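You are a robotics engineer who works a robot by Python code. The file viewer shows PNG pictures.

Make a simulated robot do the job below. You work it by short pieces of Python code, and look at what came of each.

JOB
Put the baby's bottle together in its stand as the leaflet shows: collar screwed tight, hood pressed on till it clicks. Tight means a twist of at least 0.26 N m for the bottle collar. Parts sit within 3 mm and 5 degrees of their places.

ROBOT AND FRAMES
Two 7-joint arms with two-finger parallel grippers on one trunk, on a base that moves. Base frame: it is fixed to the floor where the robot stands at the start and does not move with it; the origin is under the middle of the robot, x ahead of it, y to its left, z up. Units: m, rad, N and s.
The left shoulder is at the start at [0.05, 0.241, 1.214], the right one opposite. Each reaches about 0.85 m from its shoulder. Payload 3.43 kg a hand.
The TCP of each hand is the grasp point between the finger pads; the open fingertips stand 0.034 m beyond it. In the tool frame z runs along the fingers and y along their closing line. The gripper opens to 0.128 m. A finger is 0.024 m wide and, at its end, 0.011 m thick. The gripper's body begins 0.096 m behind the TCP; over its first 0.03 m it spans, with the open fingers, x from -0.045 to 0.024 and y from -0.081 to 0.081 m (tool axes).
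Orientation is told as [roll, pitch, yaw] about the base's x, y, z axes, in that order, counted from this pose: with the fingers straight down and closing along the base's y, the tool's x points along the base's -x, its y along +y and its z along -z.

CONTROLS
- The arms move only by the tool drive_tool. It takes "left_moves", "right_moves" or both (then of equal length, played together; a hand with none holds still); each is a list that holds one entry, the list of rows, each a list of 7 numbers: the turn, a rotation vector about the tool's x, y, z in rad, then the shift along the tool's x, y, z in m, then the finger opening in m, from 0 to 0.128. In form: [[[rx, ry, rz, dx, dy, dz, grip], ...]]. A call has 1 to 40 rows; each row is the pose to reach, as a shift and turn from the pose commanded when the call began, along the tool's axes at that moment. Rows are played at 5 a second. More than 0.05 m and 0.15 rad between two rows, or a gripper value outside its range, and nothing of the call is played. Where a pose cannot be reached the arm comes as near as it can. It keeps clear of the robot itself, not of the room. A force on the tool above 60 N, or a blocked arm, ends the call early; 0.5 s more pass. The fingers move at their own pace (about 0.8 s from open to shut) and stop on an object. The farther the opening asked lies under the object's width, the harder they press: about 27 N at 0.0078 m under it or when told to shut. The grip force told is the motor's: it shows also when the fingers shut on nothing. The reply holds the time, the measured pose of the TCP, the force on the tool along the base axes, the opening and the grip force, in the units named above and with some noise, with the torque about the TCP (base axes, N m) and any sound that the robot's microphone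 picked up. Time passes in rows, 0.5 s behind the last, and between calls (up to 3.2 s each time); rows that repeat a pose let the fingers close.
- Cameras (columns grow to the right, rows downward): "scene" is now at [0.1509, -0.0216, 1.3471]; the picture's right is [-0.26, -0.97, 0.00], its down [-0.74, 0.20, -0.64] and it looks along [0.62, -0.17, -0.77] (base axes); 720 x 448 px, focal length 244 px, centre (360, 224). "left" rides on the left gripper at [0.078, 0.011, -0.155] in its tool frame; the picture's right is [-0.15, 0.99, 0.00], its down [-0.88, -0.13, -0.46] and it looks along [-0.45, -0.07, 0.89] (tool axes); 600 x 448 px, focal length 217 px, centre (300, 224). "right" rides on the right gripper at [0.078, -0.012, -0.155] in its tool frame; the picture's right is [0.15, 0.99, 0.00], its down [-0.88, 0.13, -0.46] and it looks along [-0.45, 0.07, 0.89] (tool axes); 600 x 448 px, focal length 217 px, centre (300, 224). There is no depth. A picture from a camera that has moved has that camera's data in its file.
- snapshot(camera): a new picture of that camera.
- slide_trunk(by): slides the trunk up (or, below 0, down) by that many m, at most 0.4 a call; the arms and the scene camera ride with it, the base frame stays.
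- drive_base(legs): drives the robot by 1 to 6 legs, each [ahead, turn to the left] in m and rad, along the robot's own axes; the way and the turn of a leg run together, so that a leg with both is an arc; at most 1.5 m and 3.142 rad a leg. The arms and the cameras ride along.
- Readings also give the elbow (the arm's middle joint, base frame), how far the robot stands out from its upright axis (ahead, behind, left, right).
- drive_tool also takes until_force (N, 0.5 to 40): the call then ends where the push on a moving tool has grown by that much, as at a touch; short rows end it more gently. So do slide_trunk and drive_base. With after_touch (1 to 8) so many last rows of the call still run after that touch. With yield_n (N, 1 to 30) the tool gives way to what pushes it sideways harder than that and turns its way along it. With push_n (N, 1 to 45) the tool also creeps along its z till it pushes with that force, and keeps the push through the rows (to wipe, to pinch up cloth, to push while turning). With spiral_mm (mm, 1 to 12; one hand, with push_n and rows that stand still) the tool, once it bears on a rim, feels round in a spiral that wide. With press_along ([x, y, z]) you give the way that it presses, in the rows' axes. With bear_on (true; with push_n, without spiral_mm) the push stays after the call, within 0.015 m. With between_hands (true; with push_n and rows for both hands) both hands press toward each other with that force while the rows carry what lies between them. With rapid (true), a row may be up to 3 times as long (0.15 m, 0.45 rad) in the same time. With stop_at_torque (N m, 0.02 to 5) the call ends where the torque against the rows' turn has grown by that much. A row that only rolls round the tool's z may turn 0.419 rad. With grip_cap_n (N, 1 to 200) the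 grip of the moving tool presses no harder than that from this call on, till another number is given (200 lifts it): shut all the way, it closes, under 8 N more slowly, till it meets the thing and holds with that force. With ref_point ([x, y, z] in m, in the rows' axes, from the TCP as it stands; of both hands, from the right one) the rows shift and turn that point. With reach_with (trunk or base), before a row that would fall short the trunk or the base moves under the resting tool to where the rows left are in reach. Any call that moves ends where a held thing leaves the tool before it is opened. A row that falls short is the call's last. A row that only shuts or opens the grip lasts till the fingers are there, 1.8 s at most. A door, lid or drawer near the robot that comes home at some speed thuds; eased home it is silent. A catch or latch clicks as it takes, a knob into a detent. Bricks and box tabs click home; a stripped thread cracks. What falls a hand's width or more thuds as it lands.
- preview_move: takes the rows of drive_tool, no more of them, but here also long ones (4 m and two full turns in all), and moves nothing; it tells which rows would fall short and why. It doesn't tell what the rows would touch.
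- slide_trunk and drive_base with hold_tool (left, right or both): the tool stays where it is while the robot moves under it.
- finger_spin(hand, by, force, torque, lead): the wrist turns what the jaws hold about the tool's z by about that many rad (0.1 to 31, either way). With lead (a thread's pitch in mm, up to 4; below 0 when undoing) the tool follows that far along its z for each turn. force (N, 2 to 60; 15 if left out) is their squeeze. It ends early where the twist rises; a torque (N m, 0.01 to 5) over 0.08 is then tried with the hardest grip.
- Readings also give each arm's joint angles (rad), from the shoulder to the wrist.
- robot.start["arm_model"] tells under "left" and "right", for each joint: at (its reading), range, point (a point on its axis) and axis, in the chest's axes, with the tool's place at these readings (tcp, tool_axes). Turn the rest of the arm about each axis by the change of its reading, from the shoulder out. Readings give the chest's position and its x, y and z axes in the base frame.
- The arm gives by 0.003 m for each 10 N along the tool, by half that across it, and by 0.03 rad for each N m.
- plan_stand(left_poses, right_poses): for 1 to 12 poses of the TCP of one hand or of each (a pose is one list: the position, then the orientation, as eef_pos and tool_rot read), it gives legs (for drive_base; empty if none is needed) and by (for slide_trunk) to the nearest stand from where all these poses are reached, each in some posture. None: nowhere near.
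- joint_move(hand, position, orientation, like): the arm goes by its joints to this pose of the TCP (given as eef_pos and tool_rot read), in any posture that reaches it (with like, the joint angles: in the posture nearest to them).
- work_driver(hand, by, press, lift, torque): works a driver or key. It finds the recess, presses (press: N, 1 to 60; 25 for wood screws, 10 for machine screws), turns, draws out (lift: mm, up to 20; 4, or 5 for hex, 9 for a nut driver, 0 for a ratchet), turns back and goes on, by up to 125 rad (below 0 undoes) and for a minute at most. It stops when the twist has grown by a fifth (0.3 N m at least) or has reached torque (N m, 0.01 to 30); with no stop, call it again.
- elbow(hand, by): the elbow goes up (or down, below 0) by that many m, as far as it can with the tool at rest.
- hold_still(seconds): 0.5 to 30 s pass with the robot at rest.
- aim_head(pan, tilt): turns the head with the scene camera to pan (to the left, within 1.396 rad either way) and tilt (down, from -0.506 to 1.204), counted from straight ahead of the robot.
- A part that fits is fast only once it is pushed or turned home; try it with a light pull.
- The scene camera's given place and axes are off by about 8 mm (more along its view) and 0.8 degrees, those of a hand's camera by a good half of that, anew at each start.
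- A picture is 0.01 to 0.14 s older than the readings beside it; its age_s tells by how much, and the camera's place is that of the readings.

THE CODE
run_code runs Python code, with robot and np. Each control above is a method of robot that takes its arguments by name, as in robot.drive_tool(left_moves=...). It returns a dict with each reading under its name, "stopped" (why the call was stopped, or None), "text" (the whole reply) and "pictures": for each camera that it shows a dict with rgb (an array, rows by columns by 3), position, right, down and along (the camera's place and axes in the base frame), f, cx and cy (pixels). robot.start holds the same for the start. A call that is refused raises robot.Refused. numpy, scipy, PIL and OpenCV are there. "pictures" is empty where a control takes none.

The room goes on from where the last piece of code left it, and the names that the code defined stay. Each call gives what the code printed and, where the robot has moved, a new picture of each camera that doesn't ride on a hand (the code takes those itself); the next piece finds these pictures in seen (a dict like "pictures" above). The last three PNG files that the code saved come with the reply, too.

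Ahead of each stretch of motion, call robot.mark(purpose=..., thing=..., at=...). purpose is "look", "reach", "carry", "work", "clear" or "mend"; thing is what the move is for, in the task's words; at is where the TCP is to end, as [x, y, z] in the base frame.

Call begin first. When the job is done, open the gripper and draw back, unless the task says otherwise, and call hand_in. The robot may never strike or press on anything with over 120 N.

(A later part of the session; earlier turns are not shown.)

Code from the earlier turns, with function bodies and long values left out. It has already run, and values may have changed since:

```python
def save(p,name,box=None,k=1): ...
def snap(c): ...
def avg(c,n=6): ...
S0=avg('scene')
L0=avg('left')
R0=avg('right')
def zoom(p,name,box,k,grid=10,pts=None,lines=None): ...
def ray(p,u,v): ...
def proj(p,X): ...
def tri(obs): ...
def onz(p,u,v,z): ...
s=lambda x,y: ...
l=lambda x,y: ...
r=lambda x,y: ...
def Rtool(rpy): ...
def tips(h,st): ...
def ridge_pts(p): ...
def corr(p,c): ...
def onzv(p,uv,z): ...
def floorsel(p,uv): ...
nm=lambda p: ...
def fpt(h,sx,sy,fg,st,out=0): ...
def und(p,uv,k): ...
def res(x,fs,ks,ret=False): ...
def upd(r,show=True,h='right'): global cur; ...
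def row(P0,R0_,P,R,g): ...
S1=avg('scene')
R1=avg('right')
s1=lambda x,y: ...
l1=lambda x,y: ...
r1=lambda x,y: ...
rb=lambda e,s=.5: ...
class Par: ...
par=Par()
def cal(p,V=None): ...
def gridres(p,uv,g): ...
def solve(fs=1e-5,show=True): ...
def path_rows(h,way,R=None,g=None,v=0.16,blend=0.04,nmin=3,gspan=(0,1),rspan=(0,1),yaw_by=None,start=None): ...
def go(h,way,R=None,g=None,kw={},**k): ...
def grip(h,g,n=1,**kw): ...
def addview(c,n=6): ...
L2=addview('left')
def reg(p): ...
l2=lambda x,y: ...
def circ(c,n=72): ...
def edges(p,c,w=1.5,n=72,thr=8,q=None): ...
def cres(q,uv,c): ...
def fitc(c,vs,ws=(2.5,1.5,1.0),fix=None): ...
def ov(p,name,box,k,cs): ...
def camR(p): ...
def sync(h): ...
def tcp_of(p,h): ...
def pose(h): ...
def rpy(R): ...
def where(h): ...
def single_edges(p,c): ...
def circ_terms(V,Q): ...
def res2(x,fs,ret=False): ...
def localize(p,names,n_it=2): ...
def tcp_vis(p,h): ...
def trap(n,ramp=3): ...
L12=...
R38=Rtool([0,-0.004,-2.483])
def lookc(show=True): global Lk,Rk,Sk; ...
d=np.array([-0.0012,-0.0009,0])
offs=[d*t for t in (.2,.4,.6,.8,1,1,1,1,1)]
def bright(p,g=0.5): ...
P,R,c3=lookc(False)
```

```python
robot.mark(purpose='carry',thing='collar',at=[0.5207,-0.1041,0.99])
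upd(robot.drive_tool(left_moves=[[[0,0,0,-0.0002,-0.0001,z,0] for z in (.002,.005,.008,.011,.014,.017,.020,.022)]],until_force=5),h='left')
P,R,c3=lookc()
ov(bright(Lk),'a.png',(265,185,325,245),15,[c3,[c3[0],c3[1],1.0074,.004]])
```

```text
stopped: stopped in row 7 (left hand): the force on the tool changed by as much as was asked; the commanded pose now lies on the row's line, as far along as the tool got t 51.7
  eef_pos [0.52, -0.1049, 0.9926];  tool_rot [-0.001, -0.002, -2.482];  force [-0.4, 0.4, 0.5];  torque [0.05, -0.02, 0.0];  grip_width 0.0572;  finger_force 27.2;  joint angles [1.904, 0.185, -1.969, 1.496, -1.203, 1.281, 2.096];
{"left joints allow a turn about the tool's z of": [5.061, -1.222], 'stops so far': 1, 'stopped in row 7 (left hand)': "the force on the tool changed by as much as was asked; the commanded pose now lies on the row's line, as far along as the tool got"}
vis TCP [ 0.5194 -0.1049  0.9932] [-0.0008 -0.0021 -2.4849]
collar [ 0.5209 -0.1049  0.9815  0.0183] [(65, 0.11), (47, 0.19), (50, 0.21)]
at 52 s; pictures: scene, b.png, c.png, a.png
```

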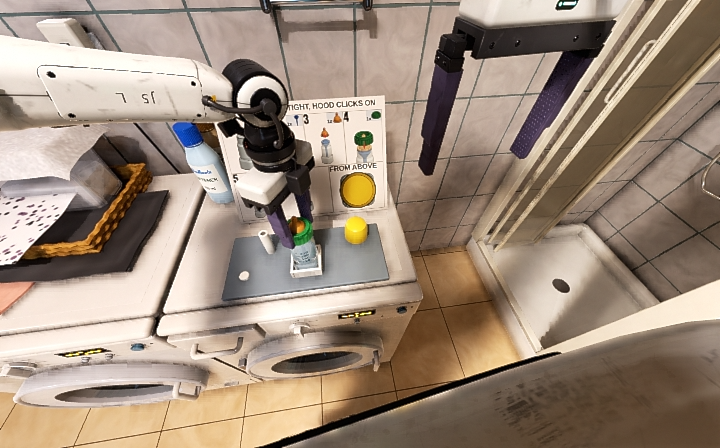

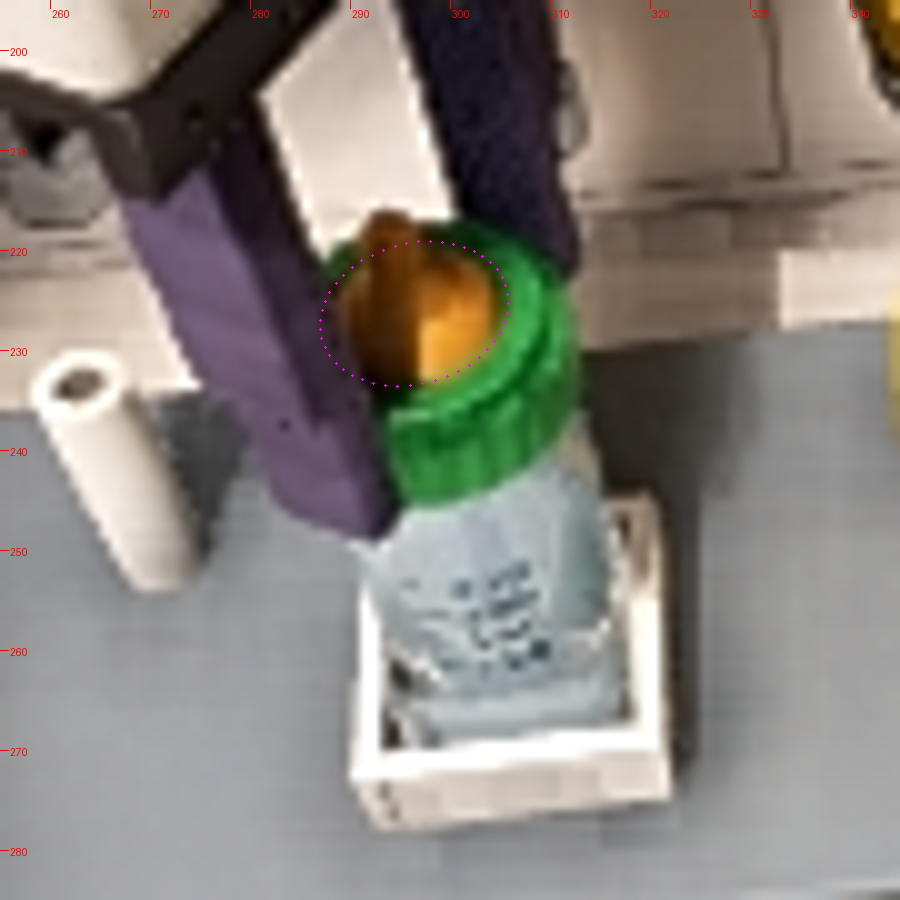

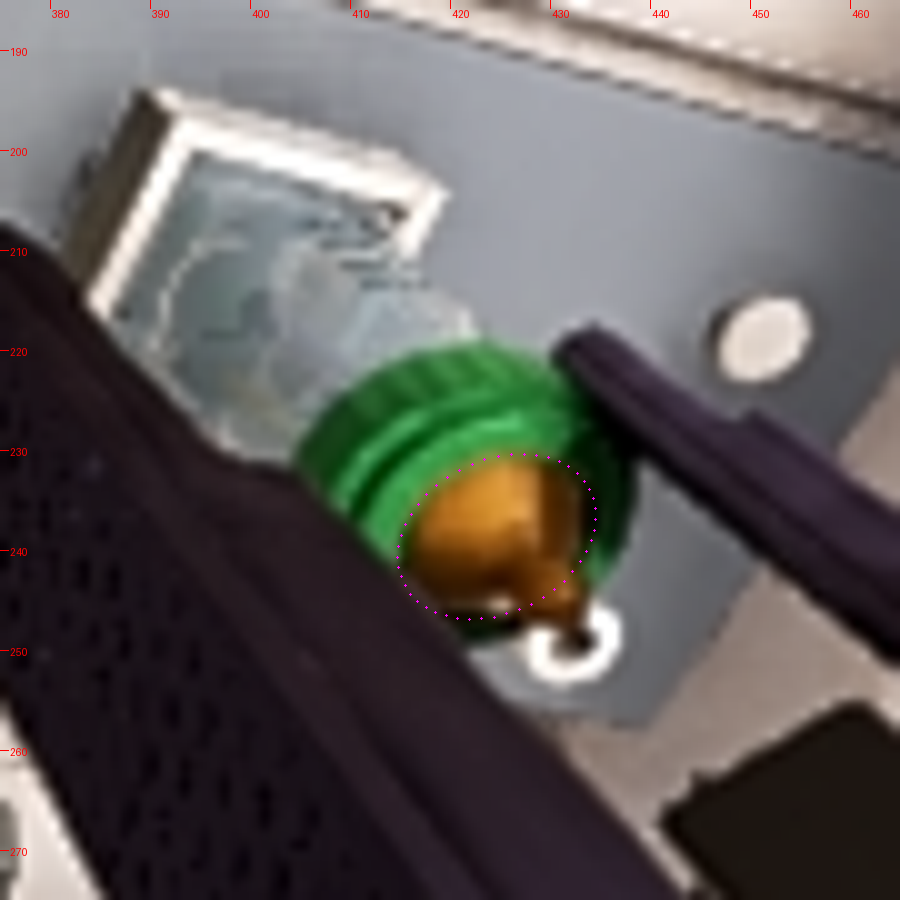

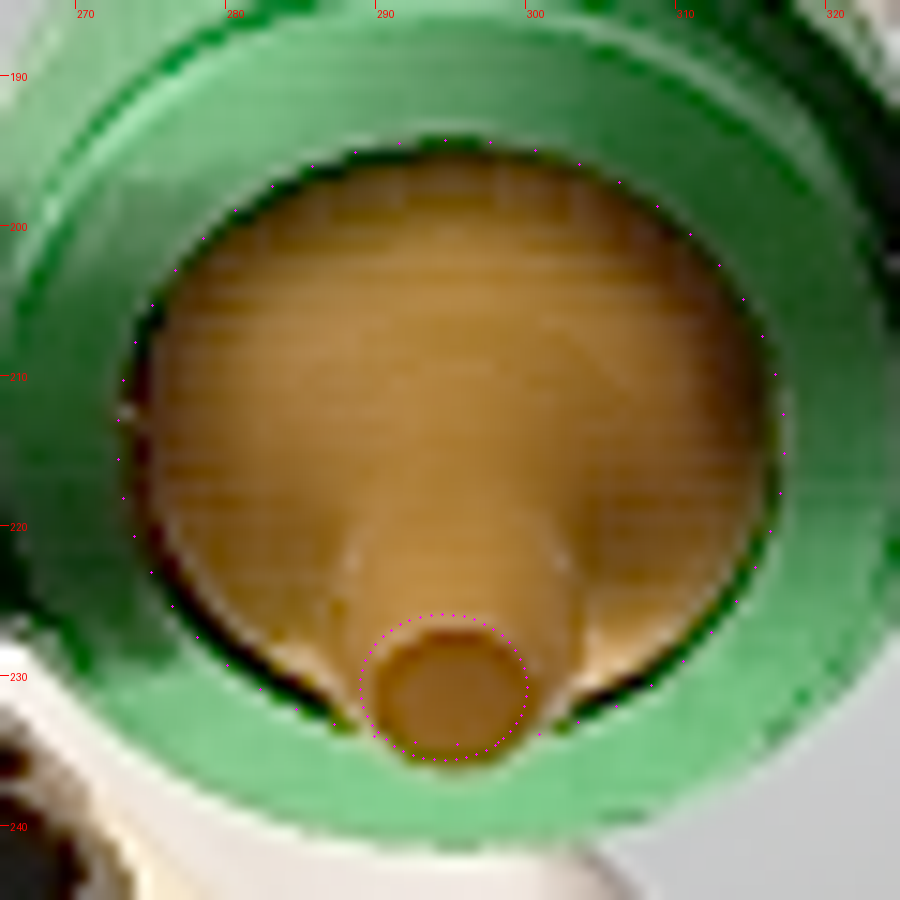

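```python
def turn_rows(a,step,g=0.0,ramp=2):
    n=int(np.ceil(abs(a)/step))+ramp
    return [[0,0,float(a*t),0,0,0,g] for t in trap(n,ramp)]
robot.mark(purpose='work',thing='collar',at=[0.5212,-0.1045,0.988])
try:
    r_=robot.drive_tool(left_moves=[turn_rows(4.8,0.25)],push_n=6,stop_at_torque=0.2,ref_point=[0.0014,0,0.02])
except robot.Refused as ex:
    print('refused',ex)
    r_=robot.drive_tool(left_moves=[turn_rows(4.8,0.145)],push_n=6,stop_at_torque=0.2,ref_point=[0.0014,0,0.02])
upd(r_,h='left')
P,R,c3=lookc();save(Lk,'a.png',None,2)
```

```text
stopped: None t 56.5
  eef_pos [0.5221, -0.1062, 0.9909];  tool_rot [0.001, 0.0, -0.999];  force [-0.6, 0.7, 6.6];  torque [0.02, 0.04, 0.07];  grip_width 0.0572;  finger_force 27.1;  joint angles [1.662, 0.237, -1.655, 1.485, -1.48, 1.518, -2.651];
{"left joints allow a turn about the tool's z of": [0.349, -5.76], 'stops so far': 1}
vis TCP [ 0.5214 -0.1052  0.9905] [ 0.0025 -0.0005 -0.999 ]
collar [ 0.5219 -0.1041  0.977   0.0183] [(63, 0.18), (47, 0.23), (32, 0.22)]
at 56 s; pictures: scene, b.png, c.png, a.png
```

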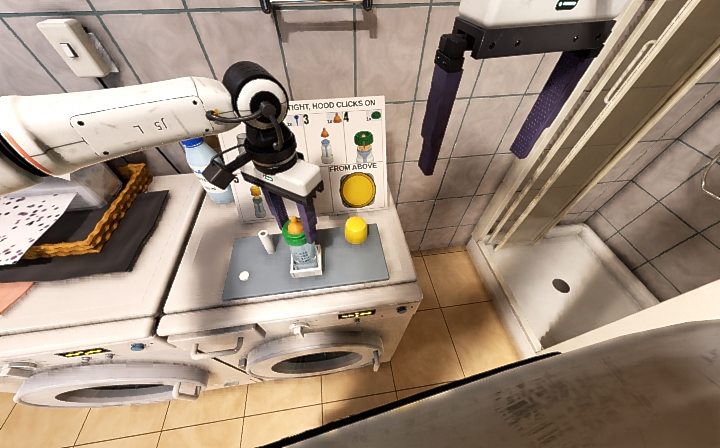

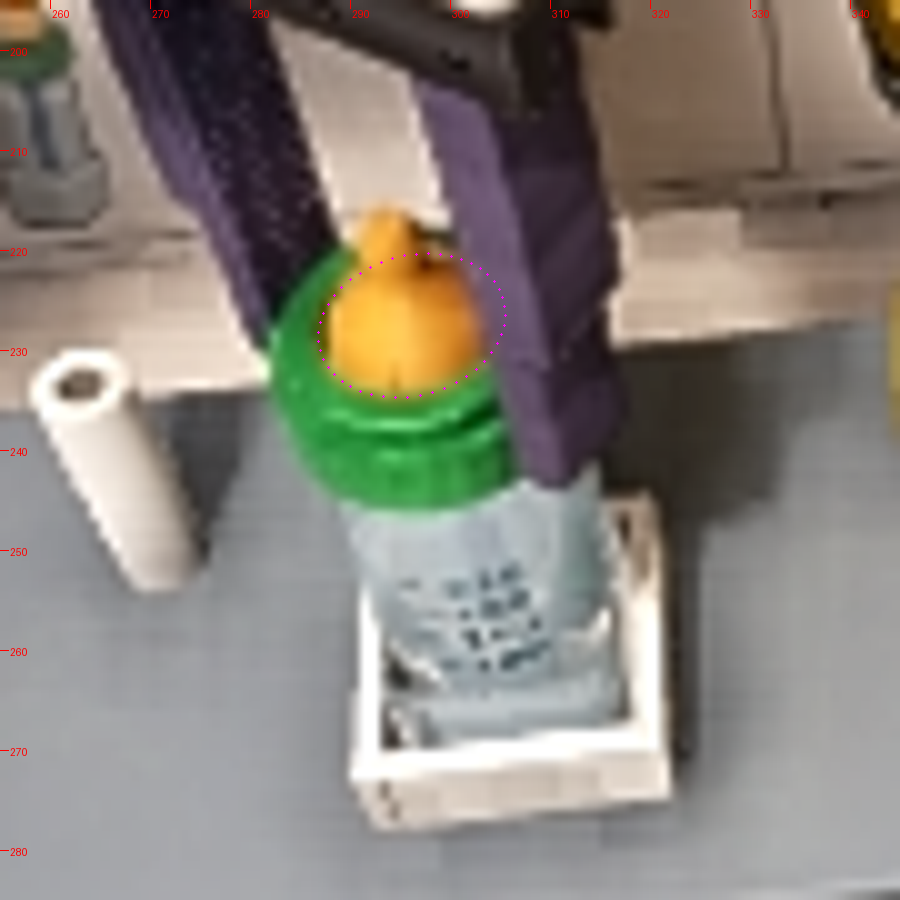

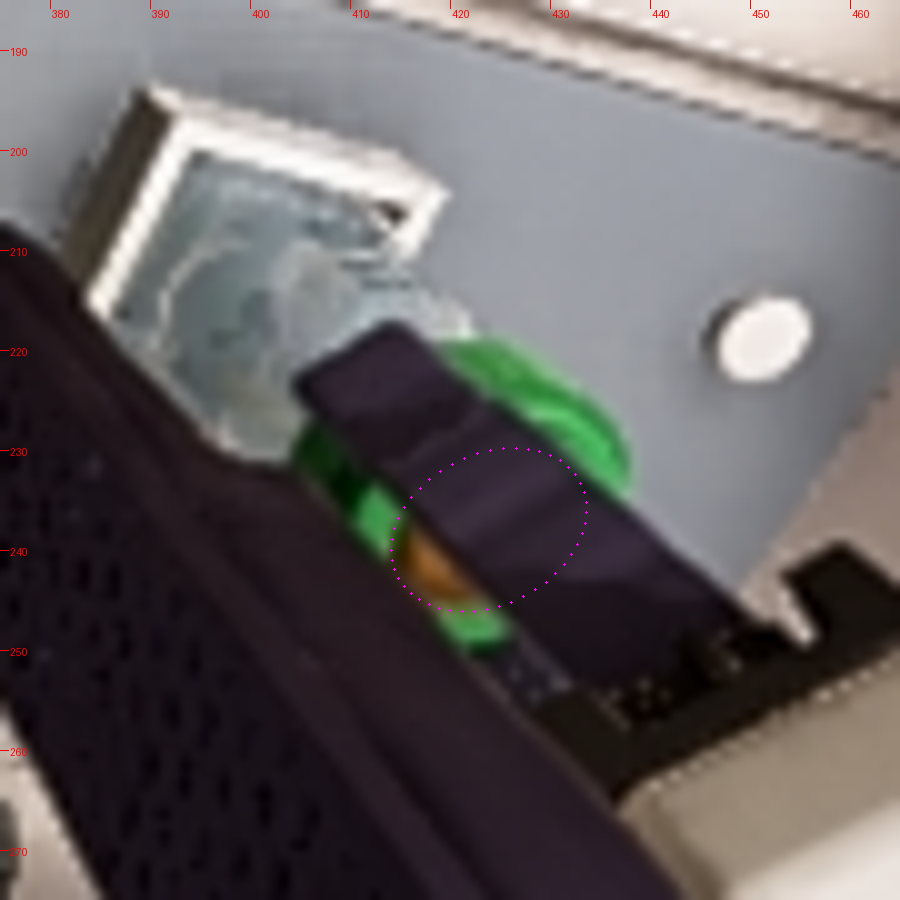

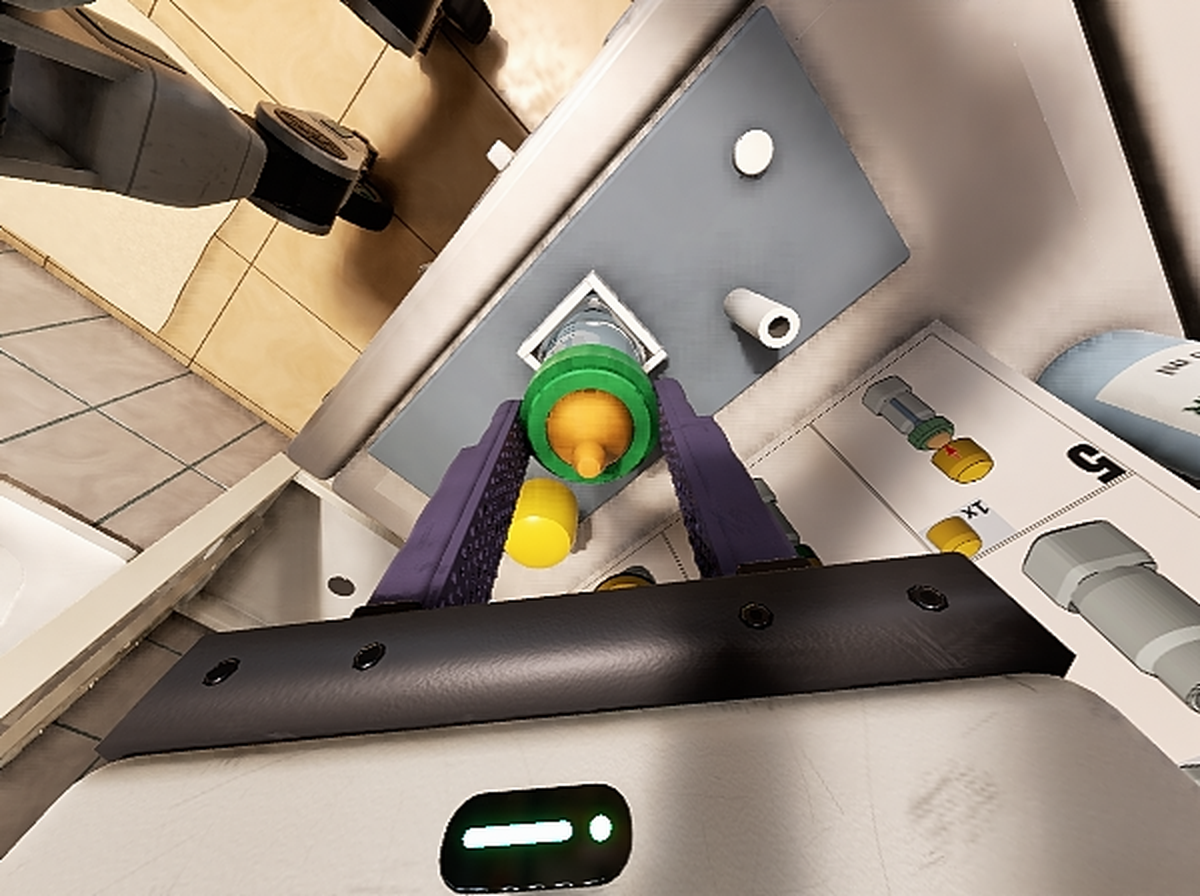

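```python
def regrip(a,sh):
    rows=[[0,0,0,*sh,0.070]]+[[0,0,r_[2],*sh,0.070] for r_ in turn_rows(-a,0.40)]
    return upd(robot.drive_tool(left_moves=[rows]),h='left')
regrip(5.5,[0.0012,0,-0.0018])
P,R,c3=lookc();print('collar in hand',R.T@(c3[:3]-P))
```

```text
stopped: None t 60.2
  eef_pos [0.5217, -0.1057, 0.9898];  tool_rot [0.004, -0.001, -1.781];  force [0.2, -0.7, 0.5];  torque [0.02, 0.0, -0.01];  grip_width 0.0701;  finger_force 0.1;  joint angles [1.857, 0.204, -1.913, 1.501, -1.267, 1.316, 2.817];
{"left joints allow a turn about the tool's z of": [5.76, -0.175], 'stops so far': 1}
vis TCP [ 0.5206 -0.1043  0.9899] [ 0.0057 -0.0005 -1.7836]
collar [ 0.5219 -0.1044  0.9774  0.0183] [(66, 0.17), (46, 0.3), (63, 0.31)]
collar in hand [0.0002 0.0012 0.0125]
at 60 s; pictures: scene, a.png, b.png, c.png
```

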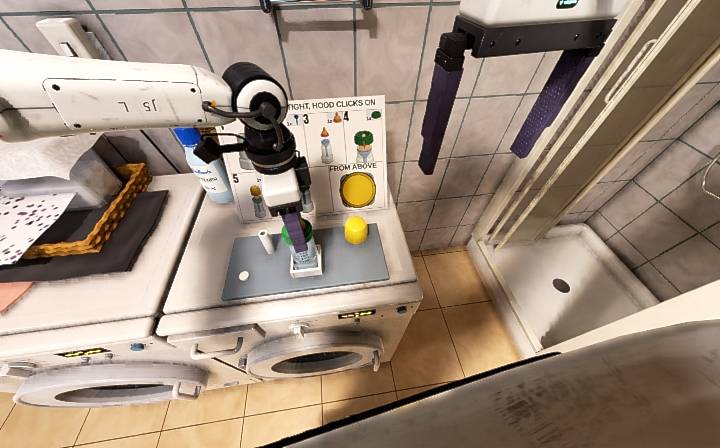

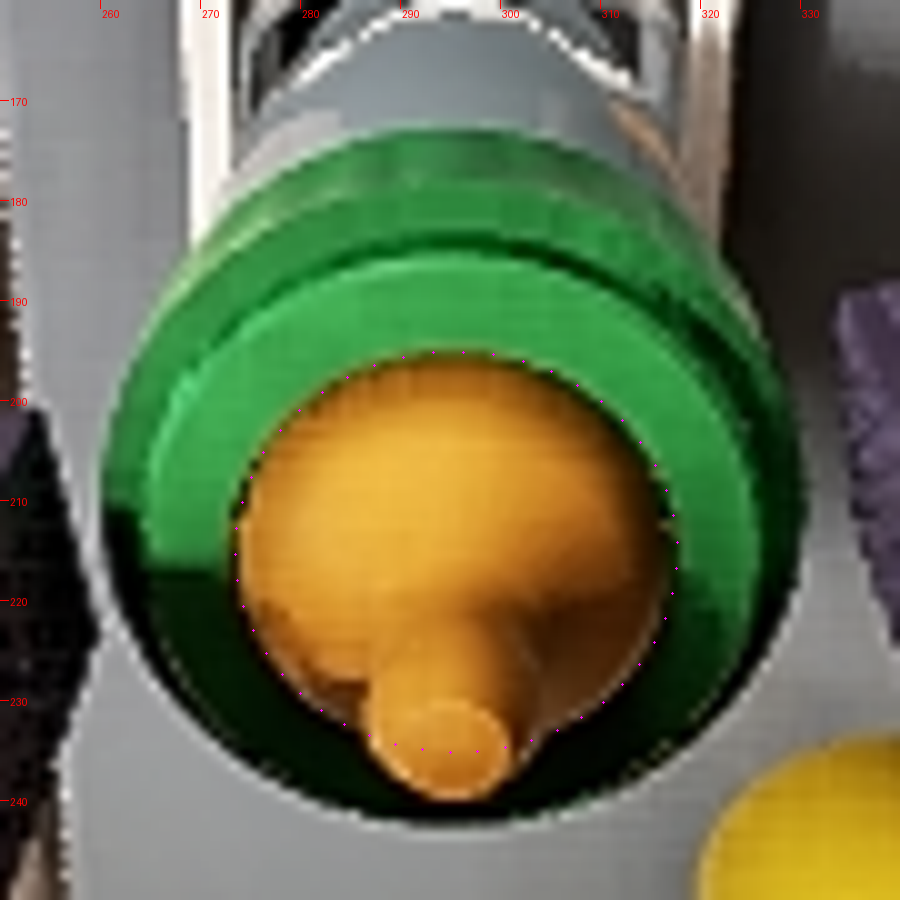

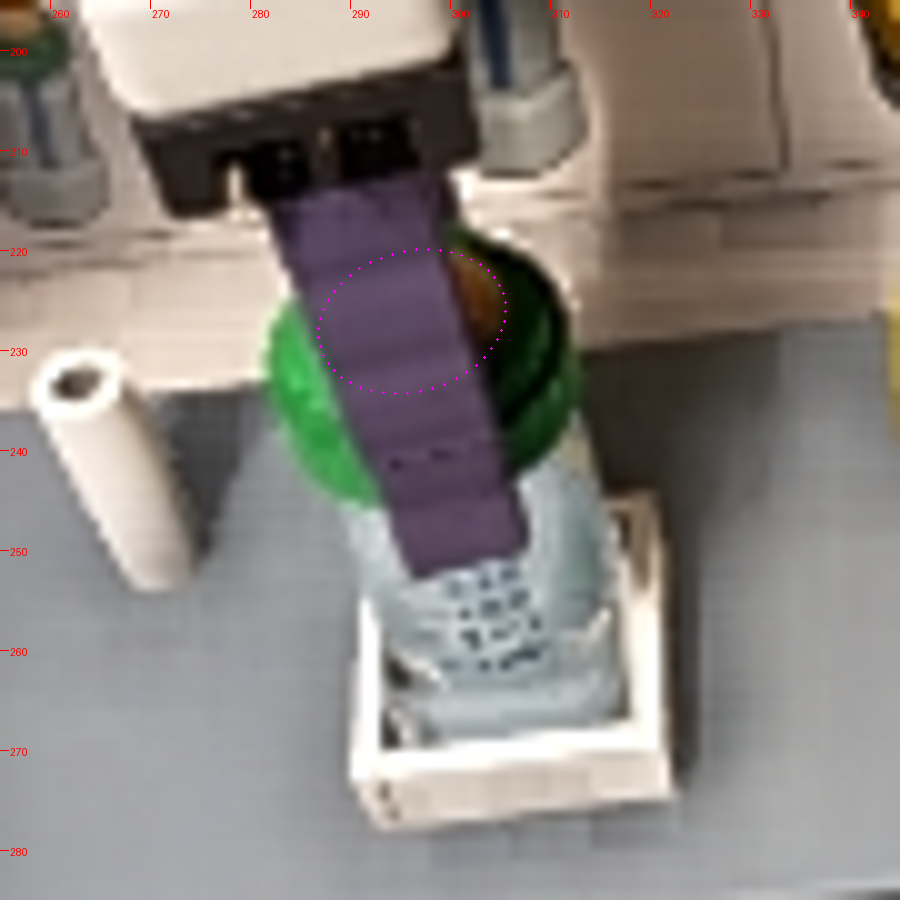

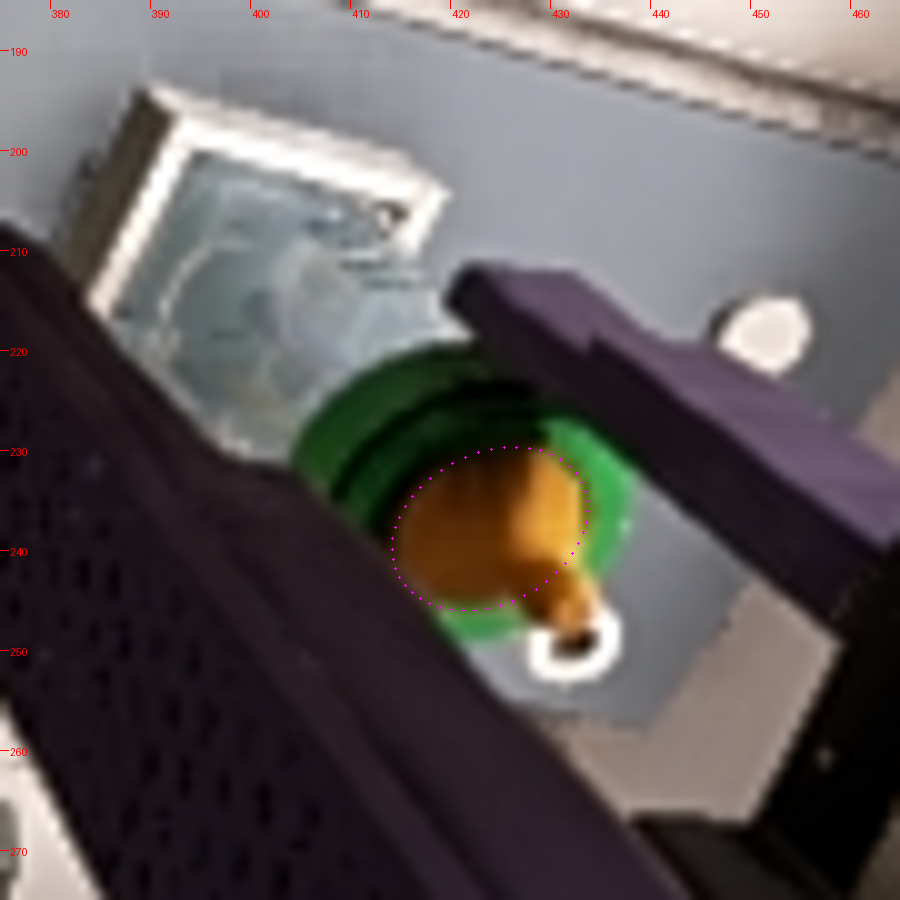

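```python
grip('left',0.0,n=1,grip_cap_n=11)
r_=robot.drive_tool(left_moves=[turn_rows(5.5,0.2)],push_n=3,stop_at_torque=0.16,ref_point=[0.0008,0,0.02])
upd(r_,h='left')
P,R,c3=lookc()
```

```text
stopped: None t 61.3
  eef_pos [0.5222, -0.1057, 0.9898];  tool_rot [-0.002, 0.002, -1.785];  force [0.3, -0.7, -0.3];  torque [0.0, -0.02, -0.01];  grip_width 0.0594;  finger_force 10.1;  joint angles [1.854, 0.201, -1.911, 1.489, -1.26, 1.325, 2.805];
{'left_mean force': [0.05, -0.18, 0.27], 'right_mean force': [0.07, 0.05, -0.03], "left joints allow a turn about the tool's z of": [5.76, -0.175], 'stops so far': 1}
stopped: None t 67.7
  eef_pos [0.5221, -0.1042, 0.9867];  tool_rot [-0.001, -0.003, -1.004];  force [-0.1, 0.0, 2.9];  torque [0.04, 0.04, 0.02];  grip_width 0.0594;  finger_force 9.7;  joint angles [1.632, 0.246, -1.625, 1.494, -1.508, 1.534, -2.653];
{"left joints allow a turn about the tool's z of": [0.349, -6.109], 'stops so far': 1}
vis TCP [ 0.5209 -0.1039  0.9869] [-0.0012 -0.0023 -1.0039]
collar [ 0.5216 -0.1033  0.975   0.0183] [(57, 0.22), (41, 0.29), (33, 0.33)]
at 68 s; pictures: scene, a.png, b.png, c.png
```

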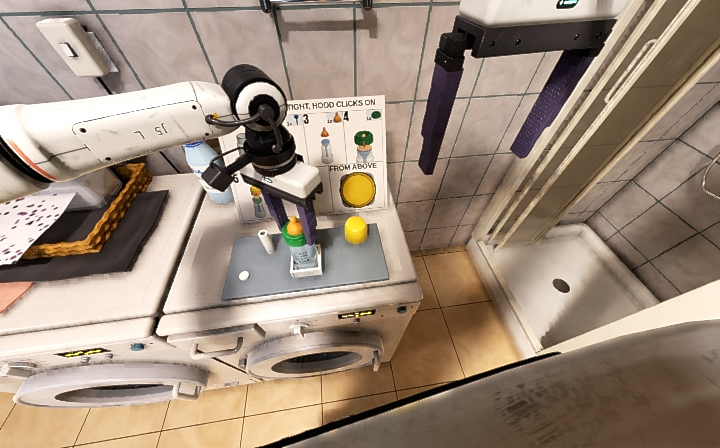

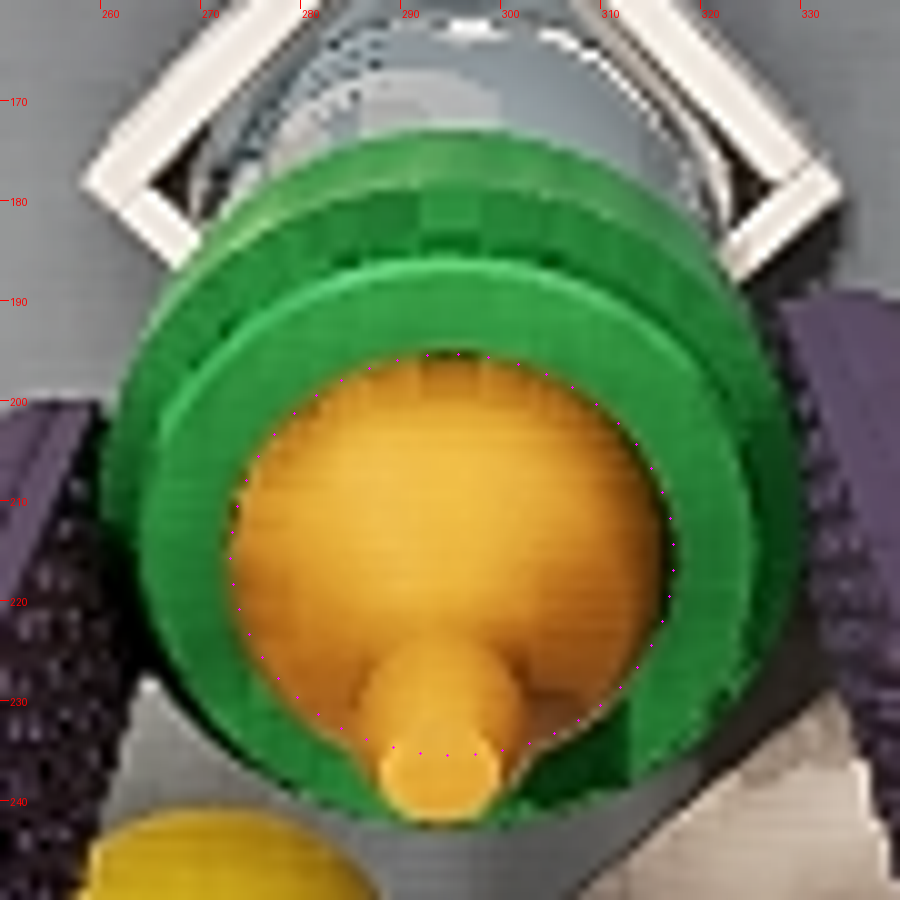

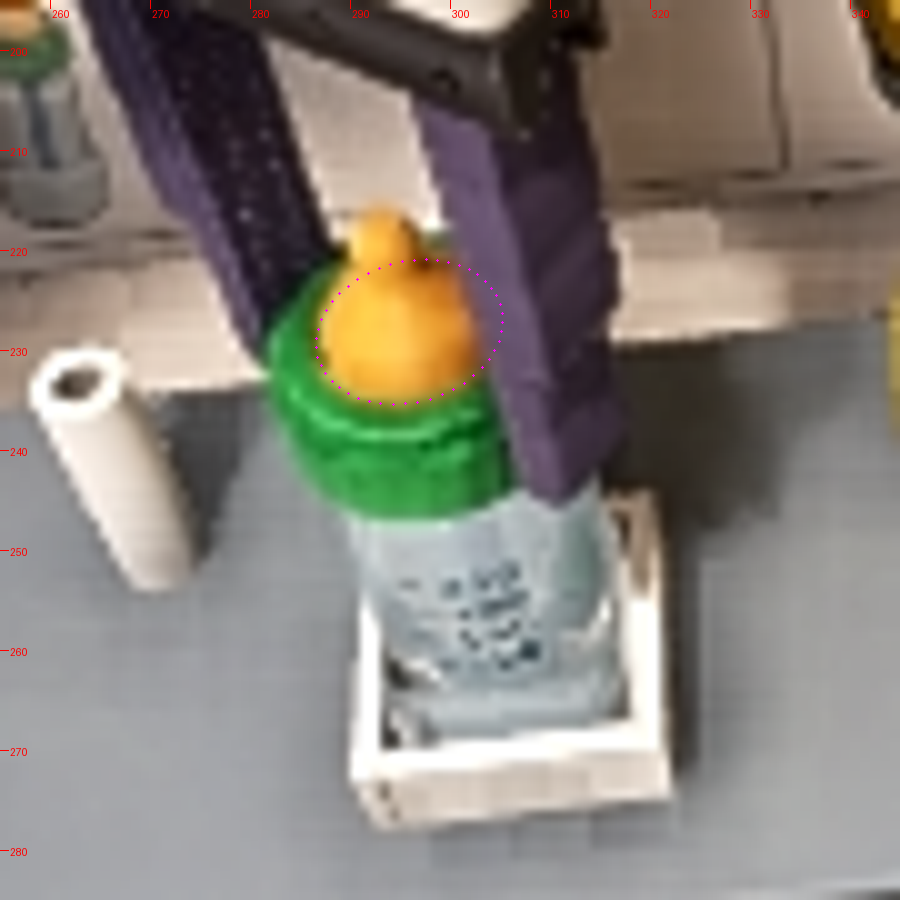

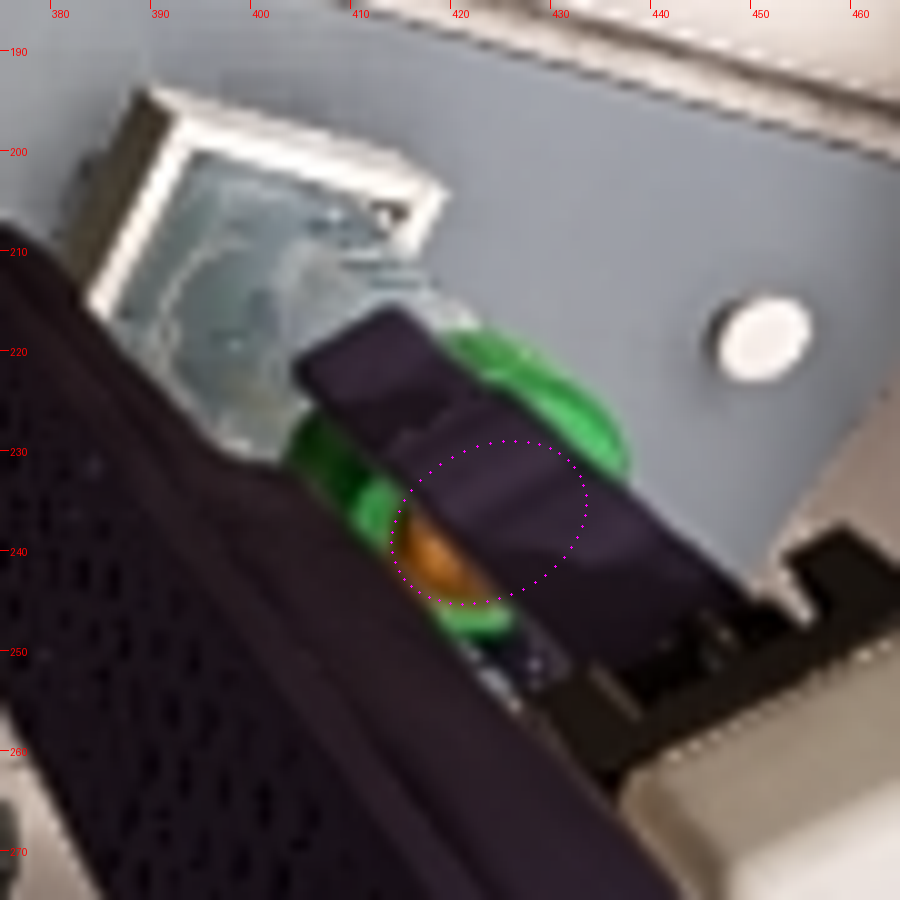

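```python
regrip(5.5,[0.0002,-0.0003,-0.001])
P,R,c3=lookc(False);print('collar in hand',R.T@(c3[:3]-P))
grip('left',0.0,n=1,grip_cap_n=11)
r_=robot.drive_tool(left_moves=[turn_rows(5.5,0.16)],push_n=3,stop_at_torque=0.15,ref_point=[0.0006,0,0.02])
upd(r_,h='left')
P,R,c3=lookc()
```

```text
stopped: None t 71.6
  eef_pos [0.522, -0.1052, 0.9884];  tool_rot [0.003, -0.007, -1.784];  force [1.2, 0.1, 0.6];  torque [0.01, 0.01, 0.02];  grip_width 0.0705;  finger_force 0.0;  joint angles [1.77, 0.232, -1.806, 1.503, -1.363, 1.393, 2.836];
{"left joints allow a turn about the tool's z of": [5.76, -0.175], 'stops so far': 1}
vis TCP [ 0.521  -0.1037  0.9873] [ 0.0025 -0.0057 -1.7842]
collar [ 0.5221 -0.104   0.975   0.0183] [(55, 0.26), (40, 0.3), (60, 0.18)]
collar in hand [0.     0.0011 0.0123]
stopped: None t 73.1
  eef_pos [0.522, -0.1053, 0.9884];  tool_rot [0.001, -0.007, -1.784];  force [0.8, 0.4, 0.3];  torque [0.0, 0.01, 0.03];  grip_width 0.0576;  finger_force 10.3;  joint angles [1.768, 0.232, -1.806, 1.503, -1.363, 1.393, 2.836];
{'left_mean force': [0.14, 0.07, 0.03], 'right_mean force': [-0.08, -0.16, -0.08], "left joints allow a turn about the tool's z of": [5.76, -0.175], 'stops so far': 1}
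stopped: stopped in row 18 (left hand): the torque grew by the amount asked; the commanded pose is now the measured one t 77.1
  eef_pos [0.5224, -0.104, 0.9861];  tool_rot [-0.002, -0.003, 2.097];  force [0.6, 0.0, 0.5];  torque [0.03, -0.04, -0.12];  grip_width 0.0576;  finger_force 10.5;  joint angles [1.676, 0.243, -1.686, 1.499, -1.464, 1.492, 0.447];
{"left joints allow a turn about the tool's z of": [3.316, -2.618], 'stops so far': 1, 'stopped in row 18 (left hand)': 'the torque grew by the amount asked; the commanded pose is now the measured one'}
vis TCP [ 0.5219 -0.1034  0.9858] [-0.0024 -0.0039  2.0953]
collar [ 0.5213 -0.1043  0.9752  0.0183] [(64, 0.22), (42, 0.56), (32, 0.3)]
at 77 s; pictures: scene, a.png, b.png, c.png
```

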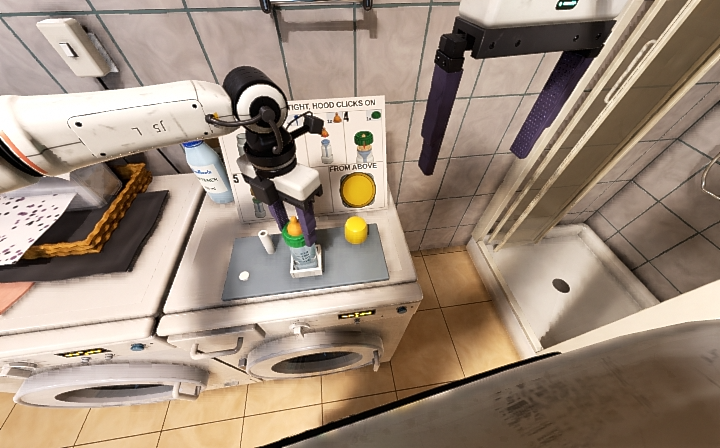

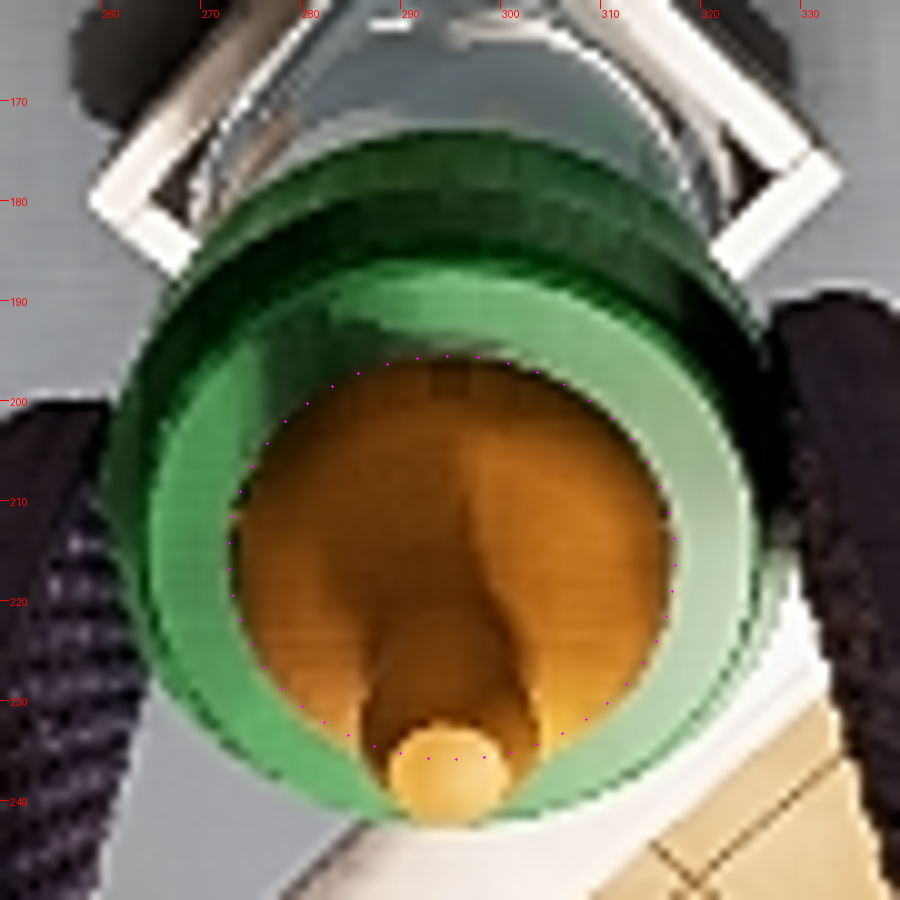

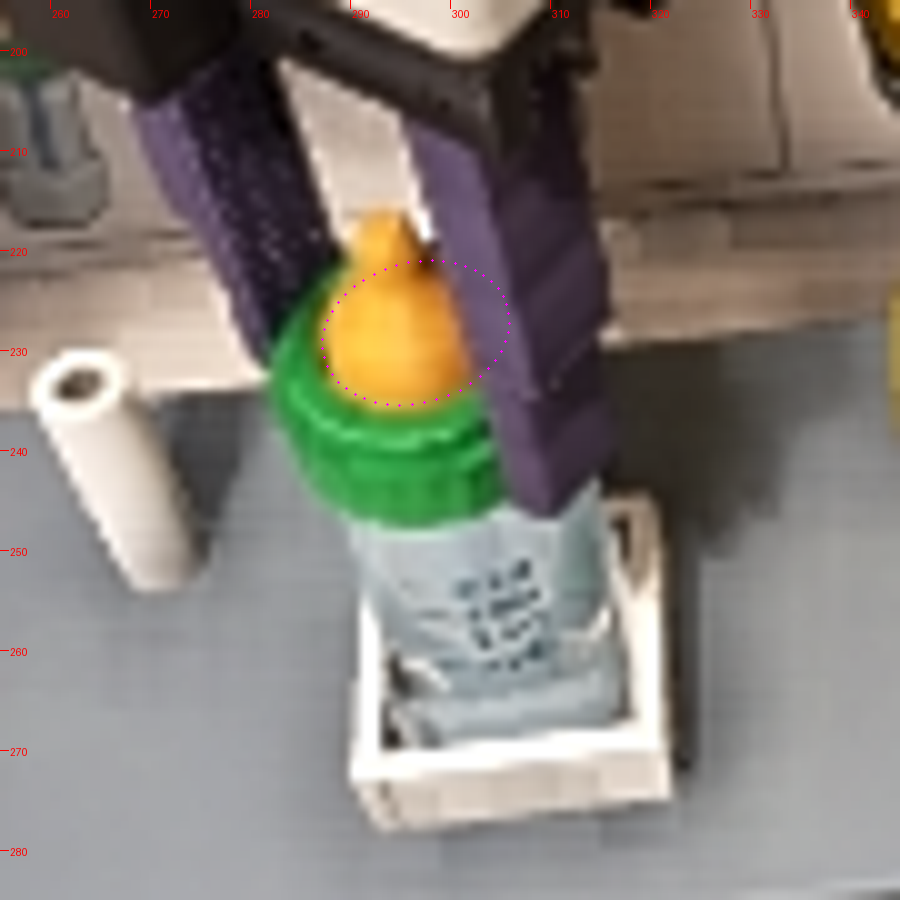

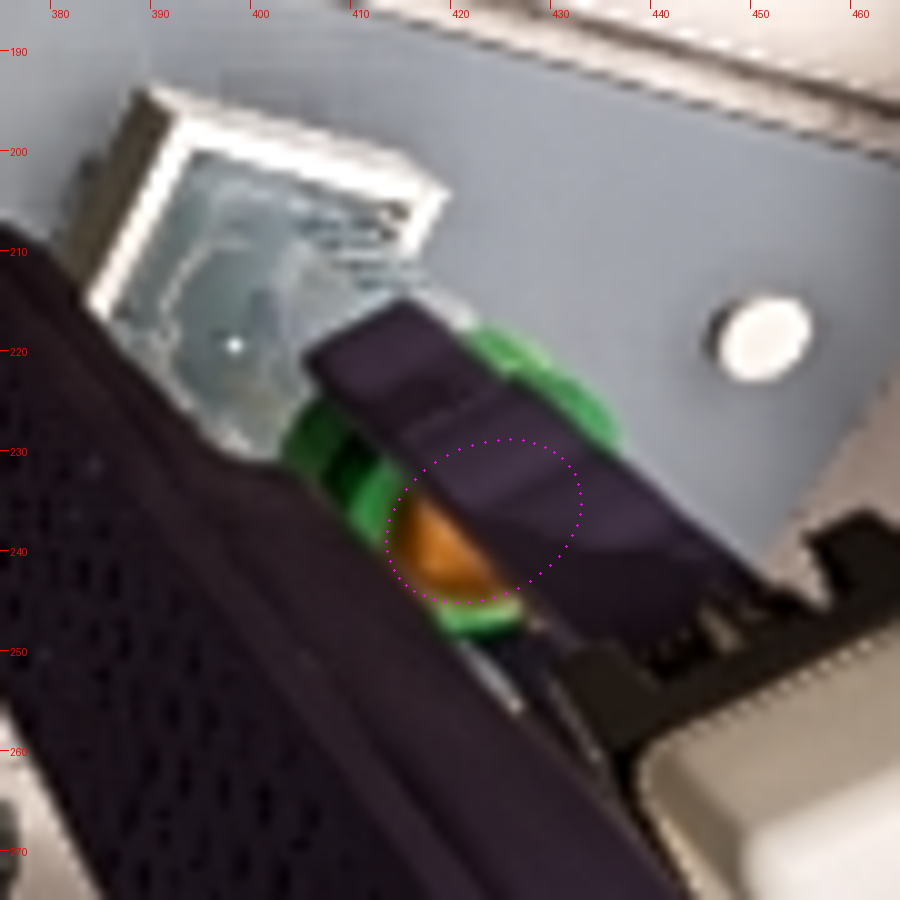

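```python
r_=robot.drive_tool(left_moves=[[[0,0,0.008*i,0,0,0.0003,0] for i in range(1,6)]],stop_at_torque=0.52,grip_cap_n=14)
upd(r_,h='left');where('left')
```

```text
stopped: None t 78.6
  eef_pos [0.5221, -0.1039, 0.9861];  tool_rot [0.0, -0.002, 2.058];  force [-0.1, 0.0, 0.6];  torque [0.02, 0.02, 0.0];  grip_width 0.0577;  finger_force 13.2;  joint angles [1.674, 0.244, -1.684, 1.501, -1.464, 1.492, 0.412];
{"left joints allow a turn about the tool's z of": [3.316, -2.618], 'stops so far': 1}
TCP [ 0.5188 -0.103   0.9865] [-0.0005 -0.006   2.0606] cmd [ 0.5185 -0.1075  1.003 ]
at 79 s; pictures: scene
```

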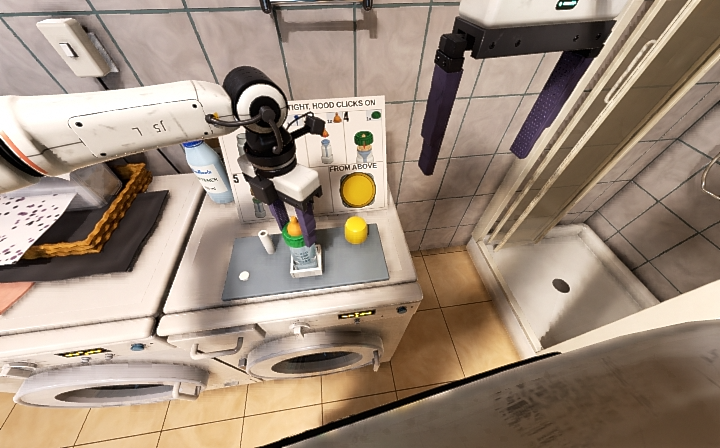

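```python
r_=robot.drive_tool(left_moves=[[[0,0,0.0125*i,0,0,0.0003,0] for i in range(1,21)]],stop_at_torque=0.32)
upd(r_,h='left');where('left');print(r_['text'][-400:])
```

```text
stopped: stopped in row 7 (left hand): the torque grew by the amount asked; the commanded pose is now the measured one t 80.3
  eef_pos [0.5226, -0.1041, 0.9861];  tool_rot [-0.001, -0.003, 2.008];  force [0.2, 0.2, -0.4];  torque [-0.02, -0.01, 0.02];  grip_width 0.0577;  finger_force 12.7;  joint angles [1.672, 0.243, -1.682, 1.497, -1.466, 1.496, 0.36];
{"left joints allow a turn about the tool's z of": [3.316, -2.618], 'stops so far': 1, 'stopped in row 7 (left hand)': 'the torque grew by the amount asked; the commanded pose is now the measured one'}
TCP [ 0.5198 -0.1026  0.9869] [-0.0028 -0.0046  2.0067] cmd [ 0.5185 -0.1075  1.003 ]
ravel left (down, up): [-0.386, 0.015]
robot x, y, heading: [0.0634, -0.0084, -0.246]
stands out: [0.534, 0.28, 0.356, 0.532]
chest position: [0.0626, -0.0081, 1.214]
chest axes: [[0.9697, -0.2444, 0.0], [0.2444, 0.9697, 0.0], [0.0, 0.0, 1.0]]
head pan, tilt: [-0.26, 0.873]
stops so far: 1
stopped in row 7 (left hand): the torque grew by the amount asked; the commanded pose is now the measured one
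at 80 s; pictures: scene
```

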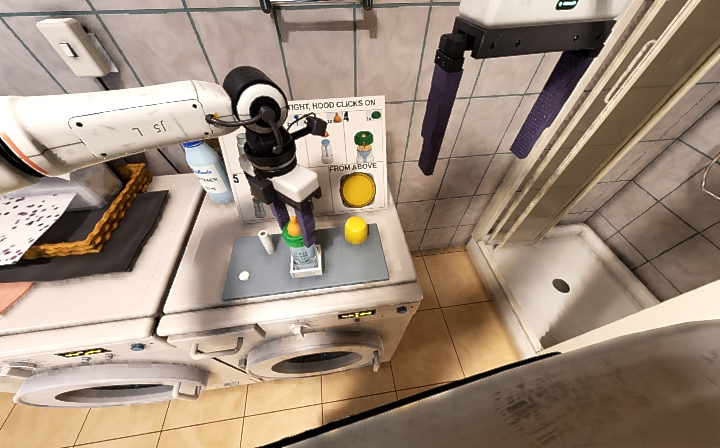

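```python
r_=robot.drive_tool(left_moves=[[[0,0,0.007*i,0,0,0.0002,0] for i in range(1,5)]],stop_at_torque=0.48)
upd(r_,h='left');where('left')
```

```text
stopped: None t 81.4
  eef_pos [0.5226, -0.1039, 0.9861];  tool_rot [-0.001, -0.001, 2.002];  force [1.9, -1.1, 2.9];  torque [0.02, -0.04, 0.47];  grip_width 0.0577;  finger_force 13.6;  joint angles [1.67, 0.244, -1.681, 1.499, -1.468, 1.494, 0.349];
{"left joints allow a turn about the tool's z of": [3.316, -2.618], 'stops so far': 1}
TCP [ 0.5193 -0.1027  0.9862] [-0.0002 -0.0032  1.9988] cmd [ 0.5185 -0.1075  1.003 ]
at 81 s; pictures: scene
```

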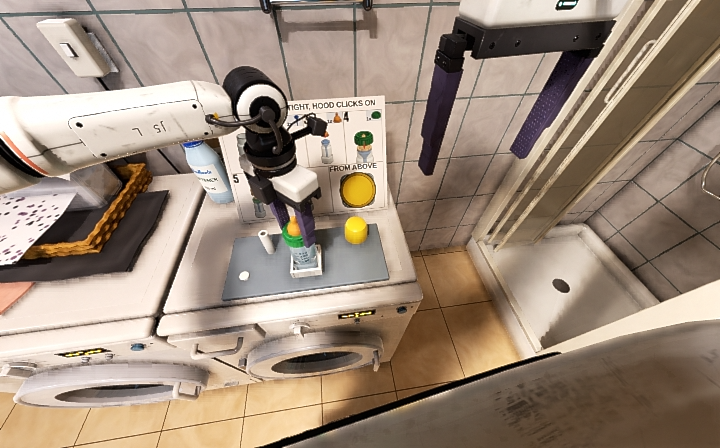

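```python
P0,Rl=pose('left');hc=par.v['Ch_top']
def Rlean(yw,th): return Rtool([0,th,yw])
for yw in (2.0,2.3):
  for th in (0.08,0.11,0.14,0.18,0.22):
    Rh=Rlean(yw,th);G=np.array([hc[0],hc[1],0.858])-0.0215*Rh[:,2];Bh=np.array([.5215,-.104,0.99])-0.0215*Rh[:,2]
    rows=[row(P0,Rl,P0+[0,0,.07],Rl,0.075)]+[row(P0,Rl,p,Rh,0.075) for p in (G+[0,0,.16],G+[0,0,.05],G,G+[0,0,.14],Bh+[0,0,.06],Bh)]
    print(yw,th,np.round(Rh[:,2],2),robot.preview_move(left_moves=[rows])['text'][:130])
for k,o in {'br':[(S0,(436,201.4)),(R0,(236.5,229)),(L0,(132.5,237))],'tl':[(S0,(296,83.2)),(S1,(209,105))],'circle':[(S0,(410.3,179)),(R0,(254.7,261)),(S1,(357.3,189.7)),(R1,(317,267.5)),(L2,(144,277))],'F':[(S0,(388.3,153.7)),(S1,(329.7,167)),(L12,(523,105))]}.items():
    X,e=tri([(cal(p),uv) for p,uv in o]);print(k,X,e,'beyond hood',(X[:2]-hc[:2])@[.933,-.36])
```

```text
2.0 0.08 [ 0.03 -0.07 -1.  ] every row is in reach
2.0 0.11 [ 0.05 -0.1  -0.99] every row is in reach
2.0 0.14 [ 0.06 -0.13 -0.99] every row is in reach
2.0 0.18 [ 0.07 -0.16 -0.98] every row is in reach
2.0 0.22 [ 0.09 -0.2  -0.98] every row is in reach
2.3 0.08 [ 0.05 -0.06 -1.  ] every row is in reach
2.3 0.11 [ 0.07 -0.08 -0.99] every row is in reach
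2.3 0.14 [ 0.09 -0.1  -0.99] every row is in reach
2.3 0.18 [ 0.12 -0.13 -0.98] every row is in reach
2.3 0.22 [ 0.15 -0.16 -0.98] every row is in reach
br [ 0.5876 -0.3779  0.8288] [[-1.0, 0.4], [-0.4, -0.3], [-0.9, 0.5]] beyond hood 0.08966639128066134
tl [ 0.8842 -0.0407  1.0844] [[-0.1, -0.2], [0.2, 0.2]] beyond hood 0.2450257629642541
circle [ 0.6488 -0.3139  0.8807] [[-0.0, 0.2], [0.5, 0.8], [0.4, 0.2], [-0.3, 0.1], [-0.0, -0.4]] beyond hood 0.1236941665678469
F [ 0.7064 -0.2592  0.941 ] [[0.0, -0.3], [0.0, 0.3], [0.1, -0.1]] beyond hood 0.15778014983740432
at 81 s; pictures: scene
```

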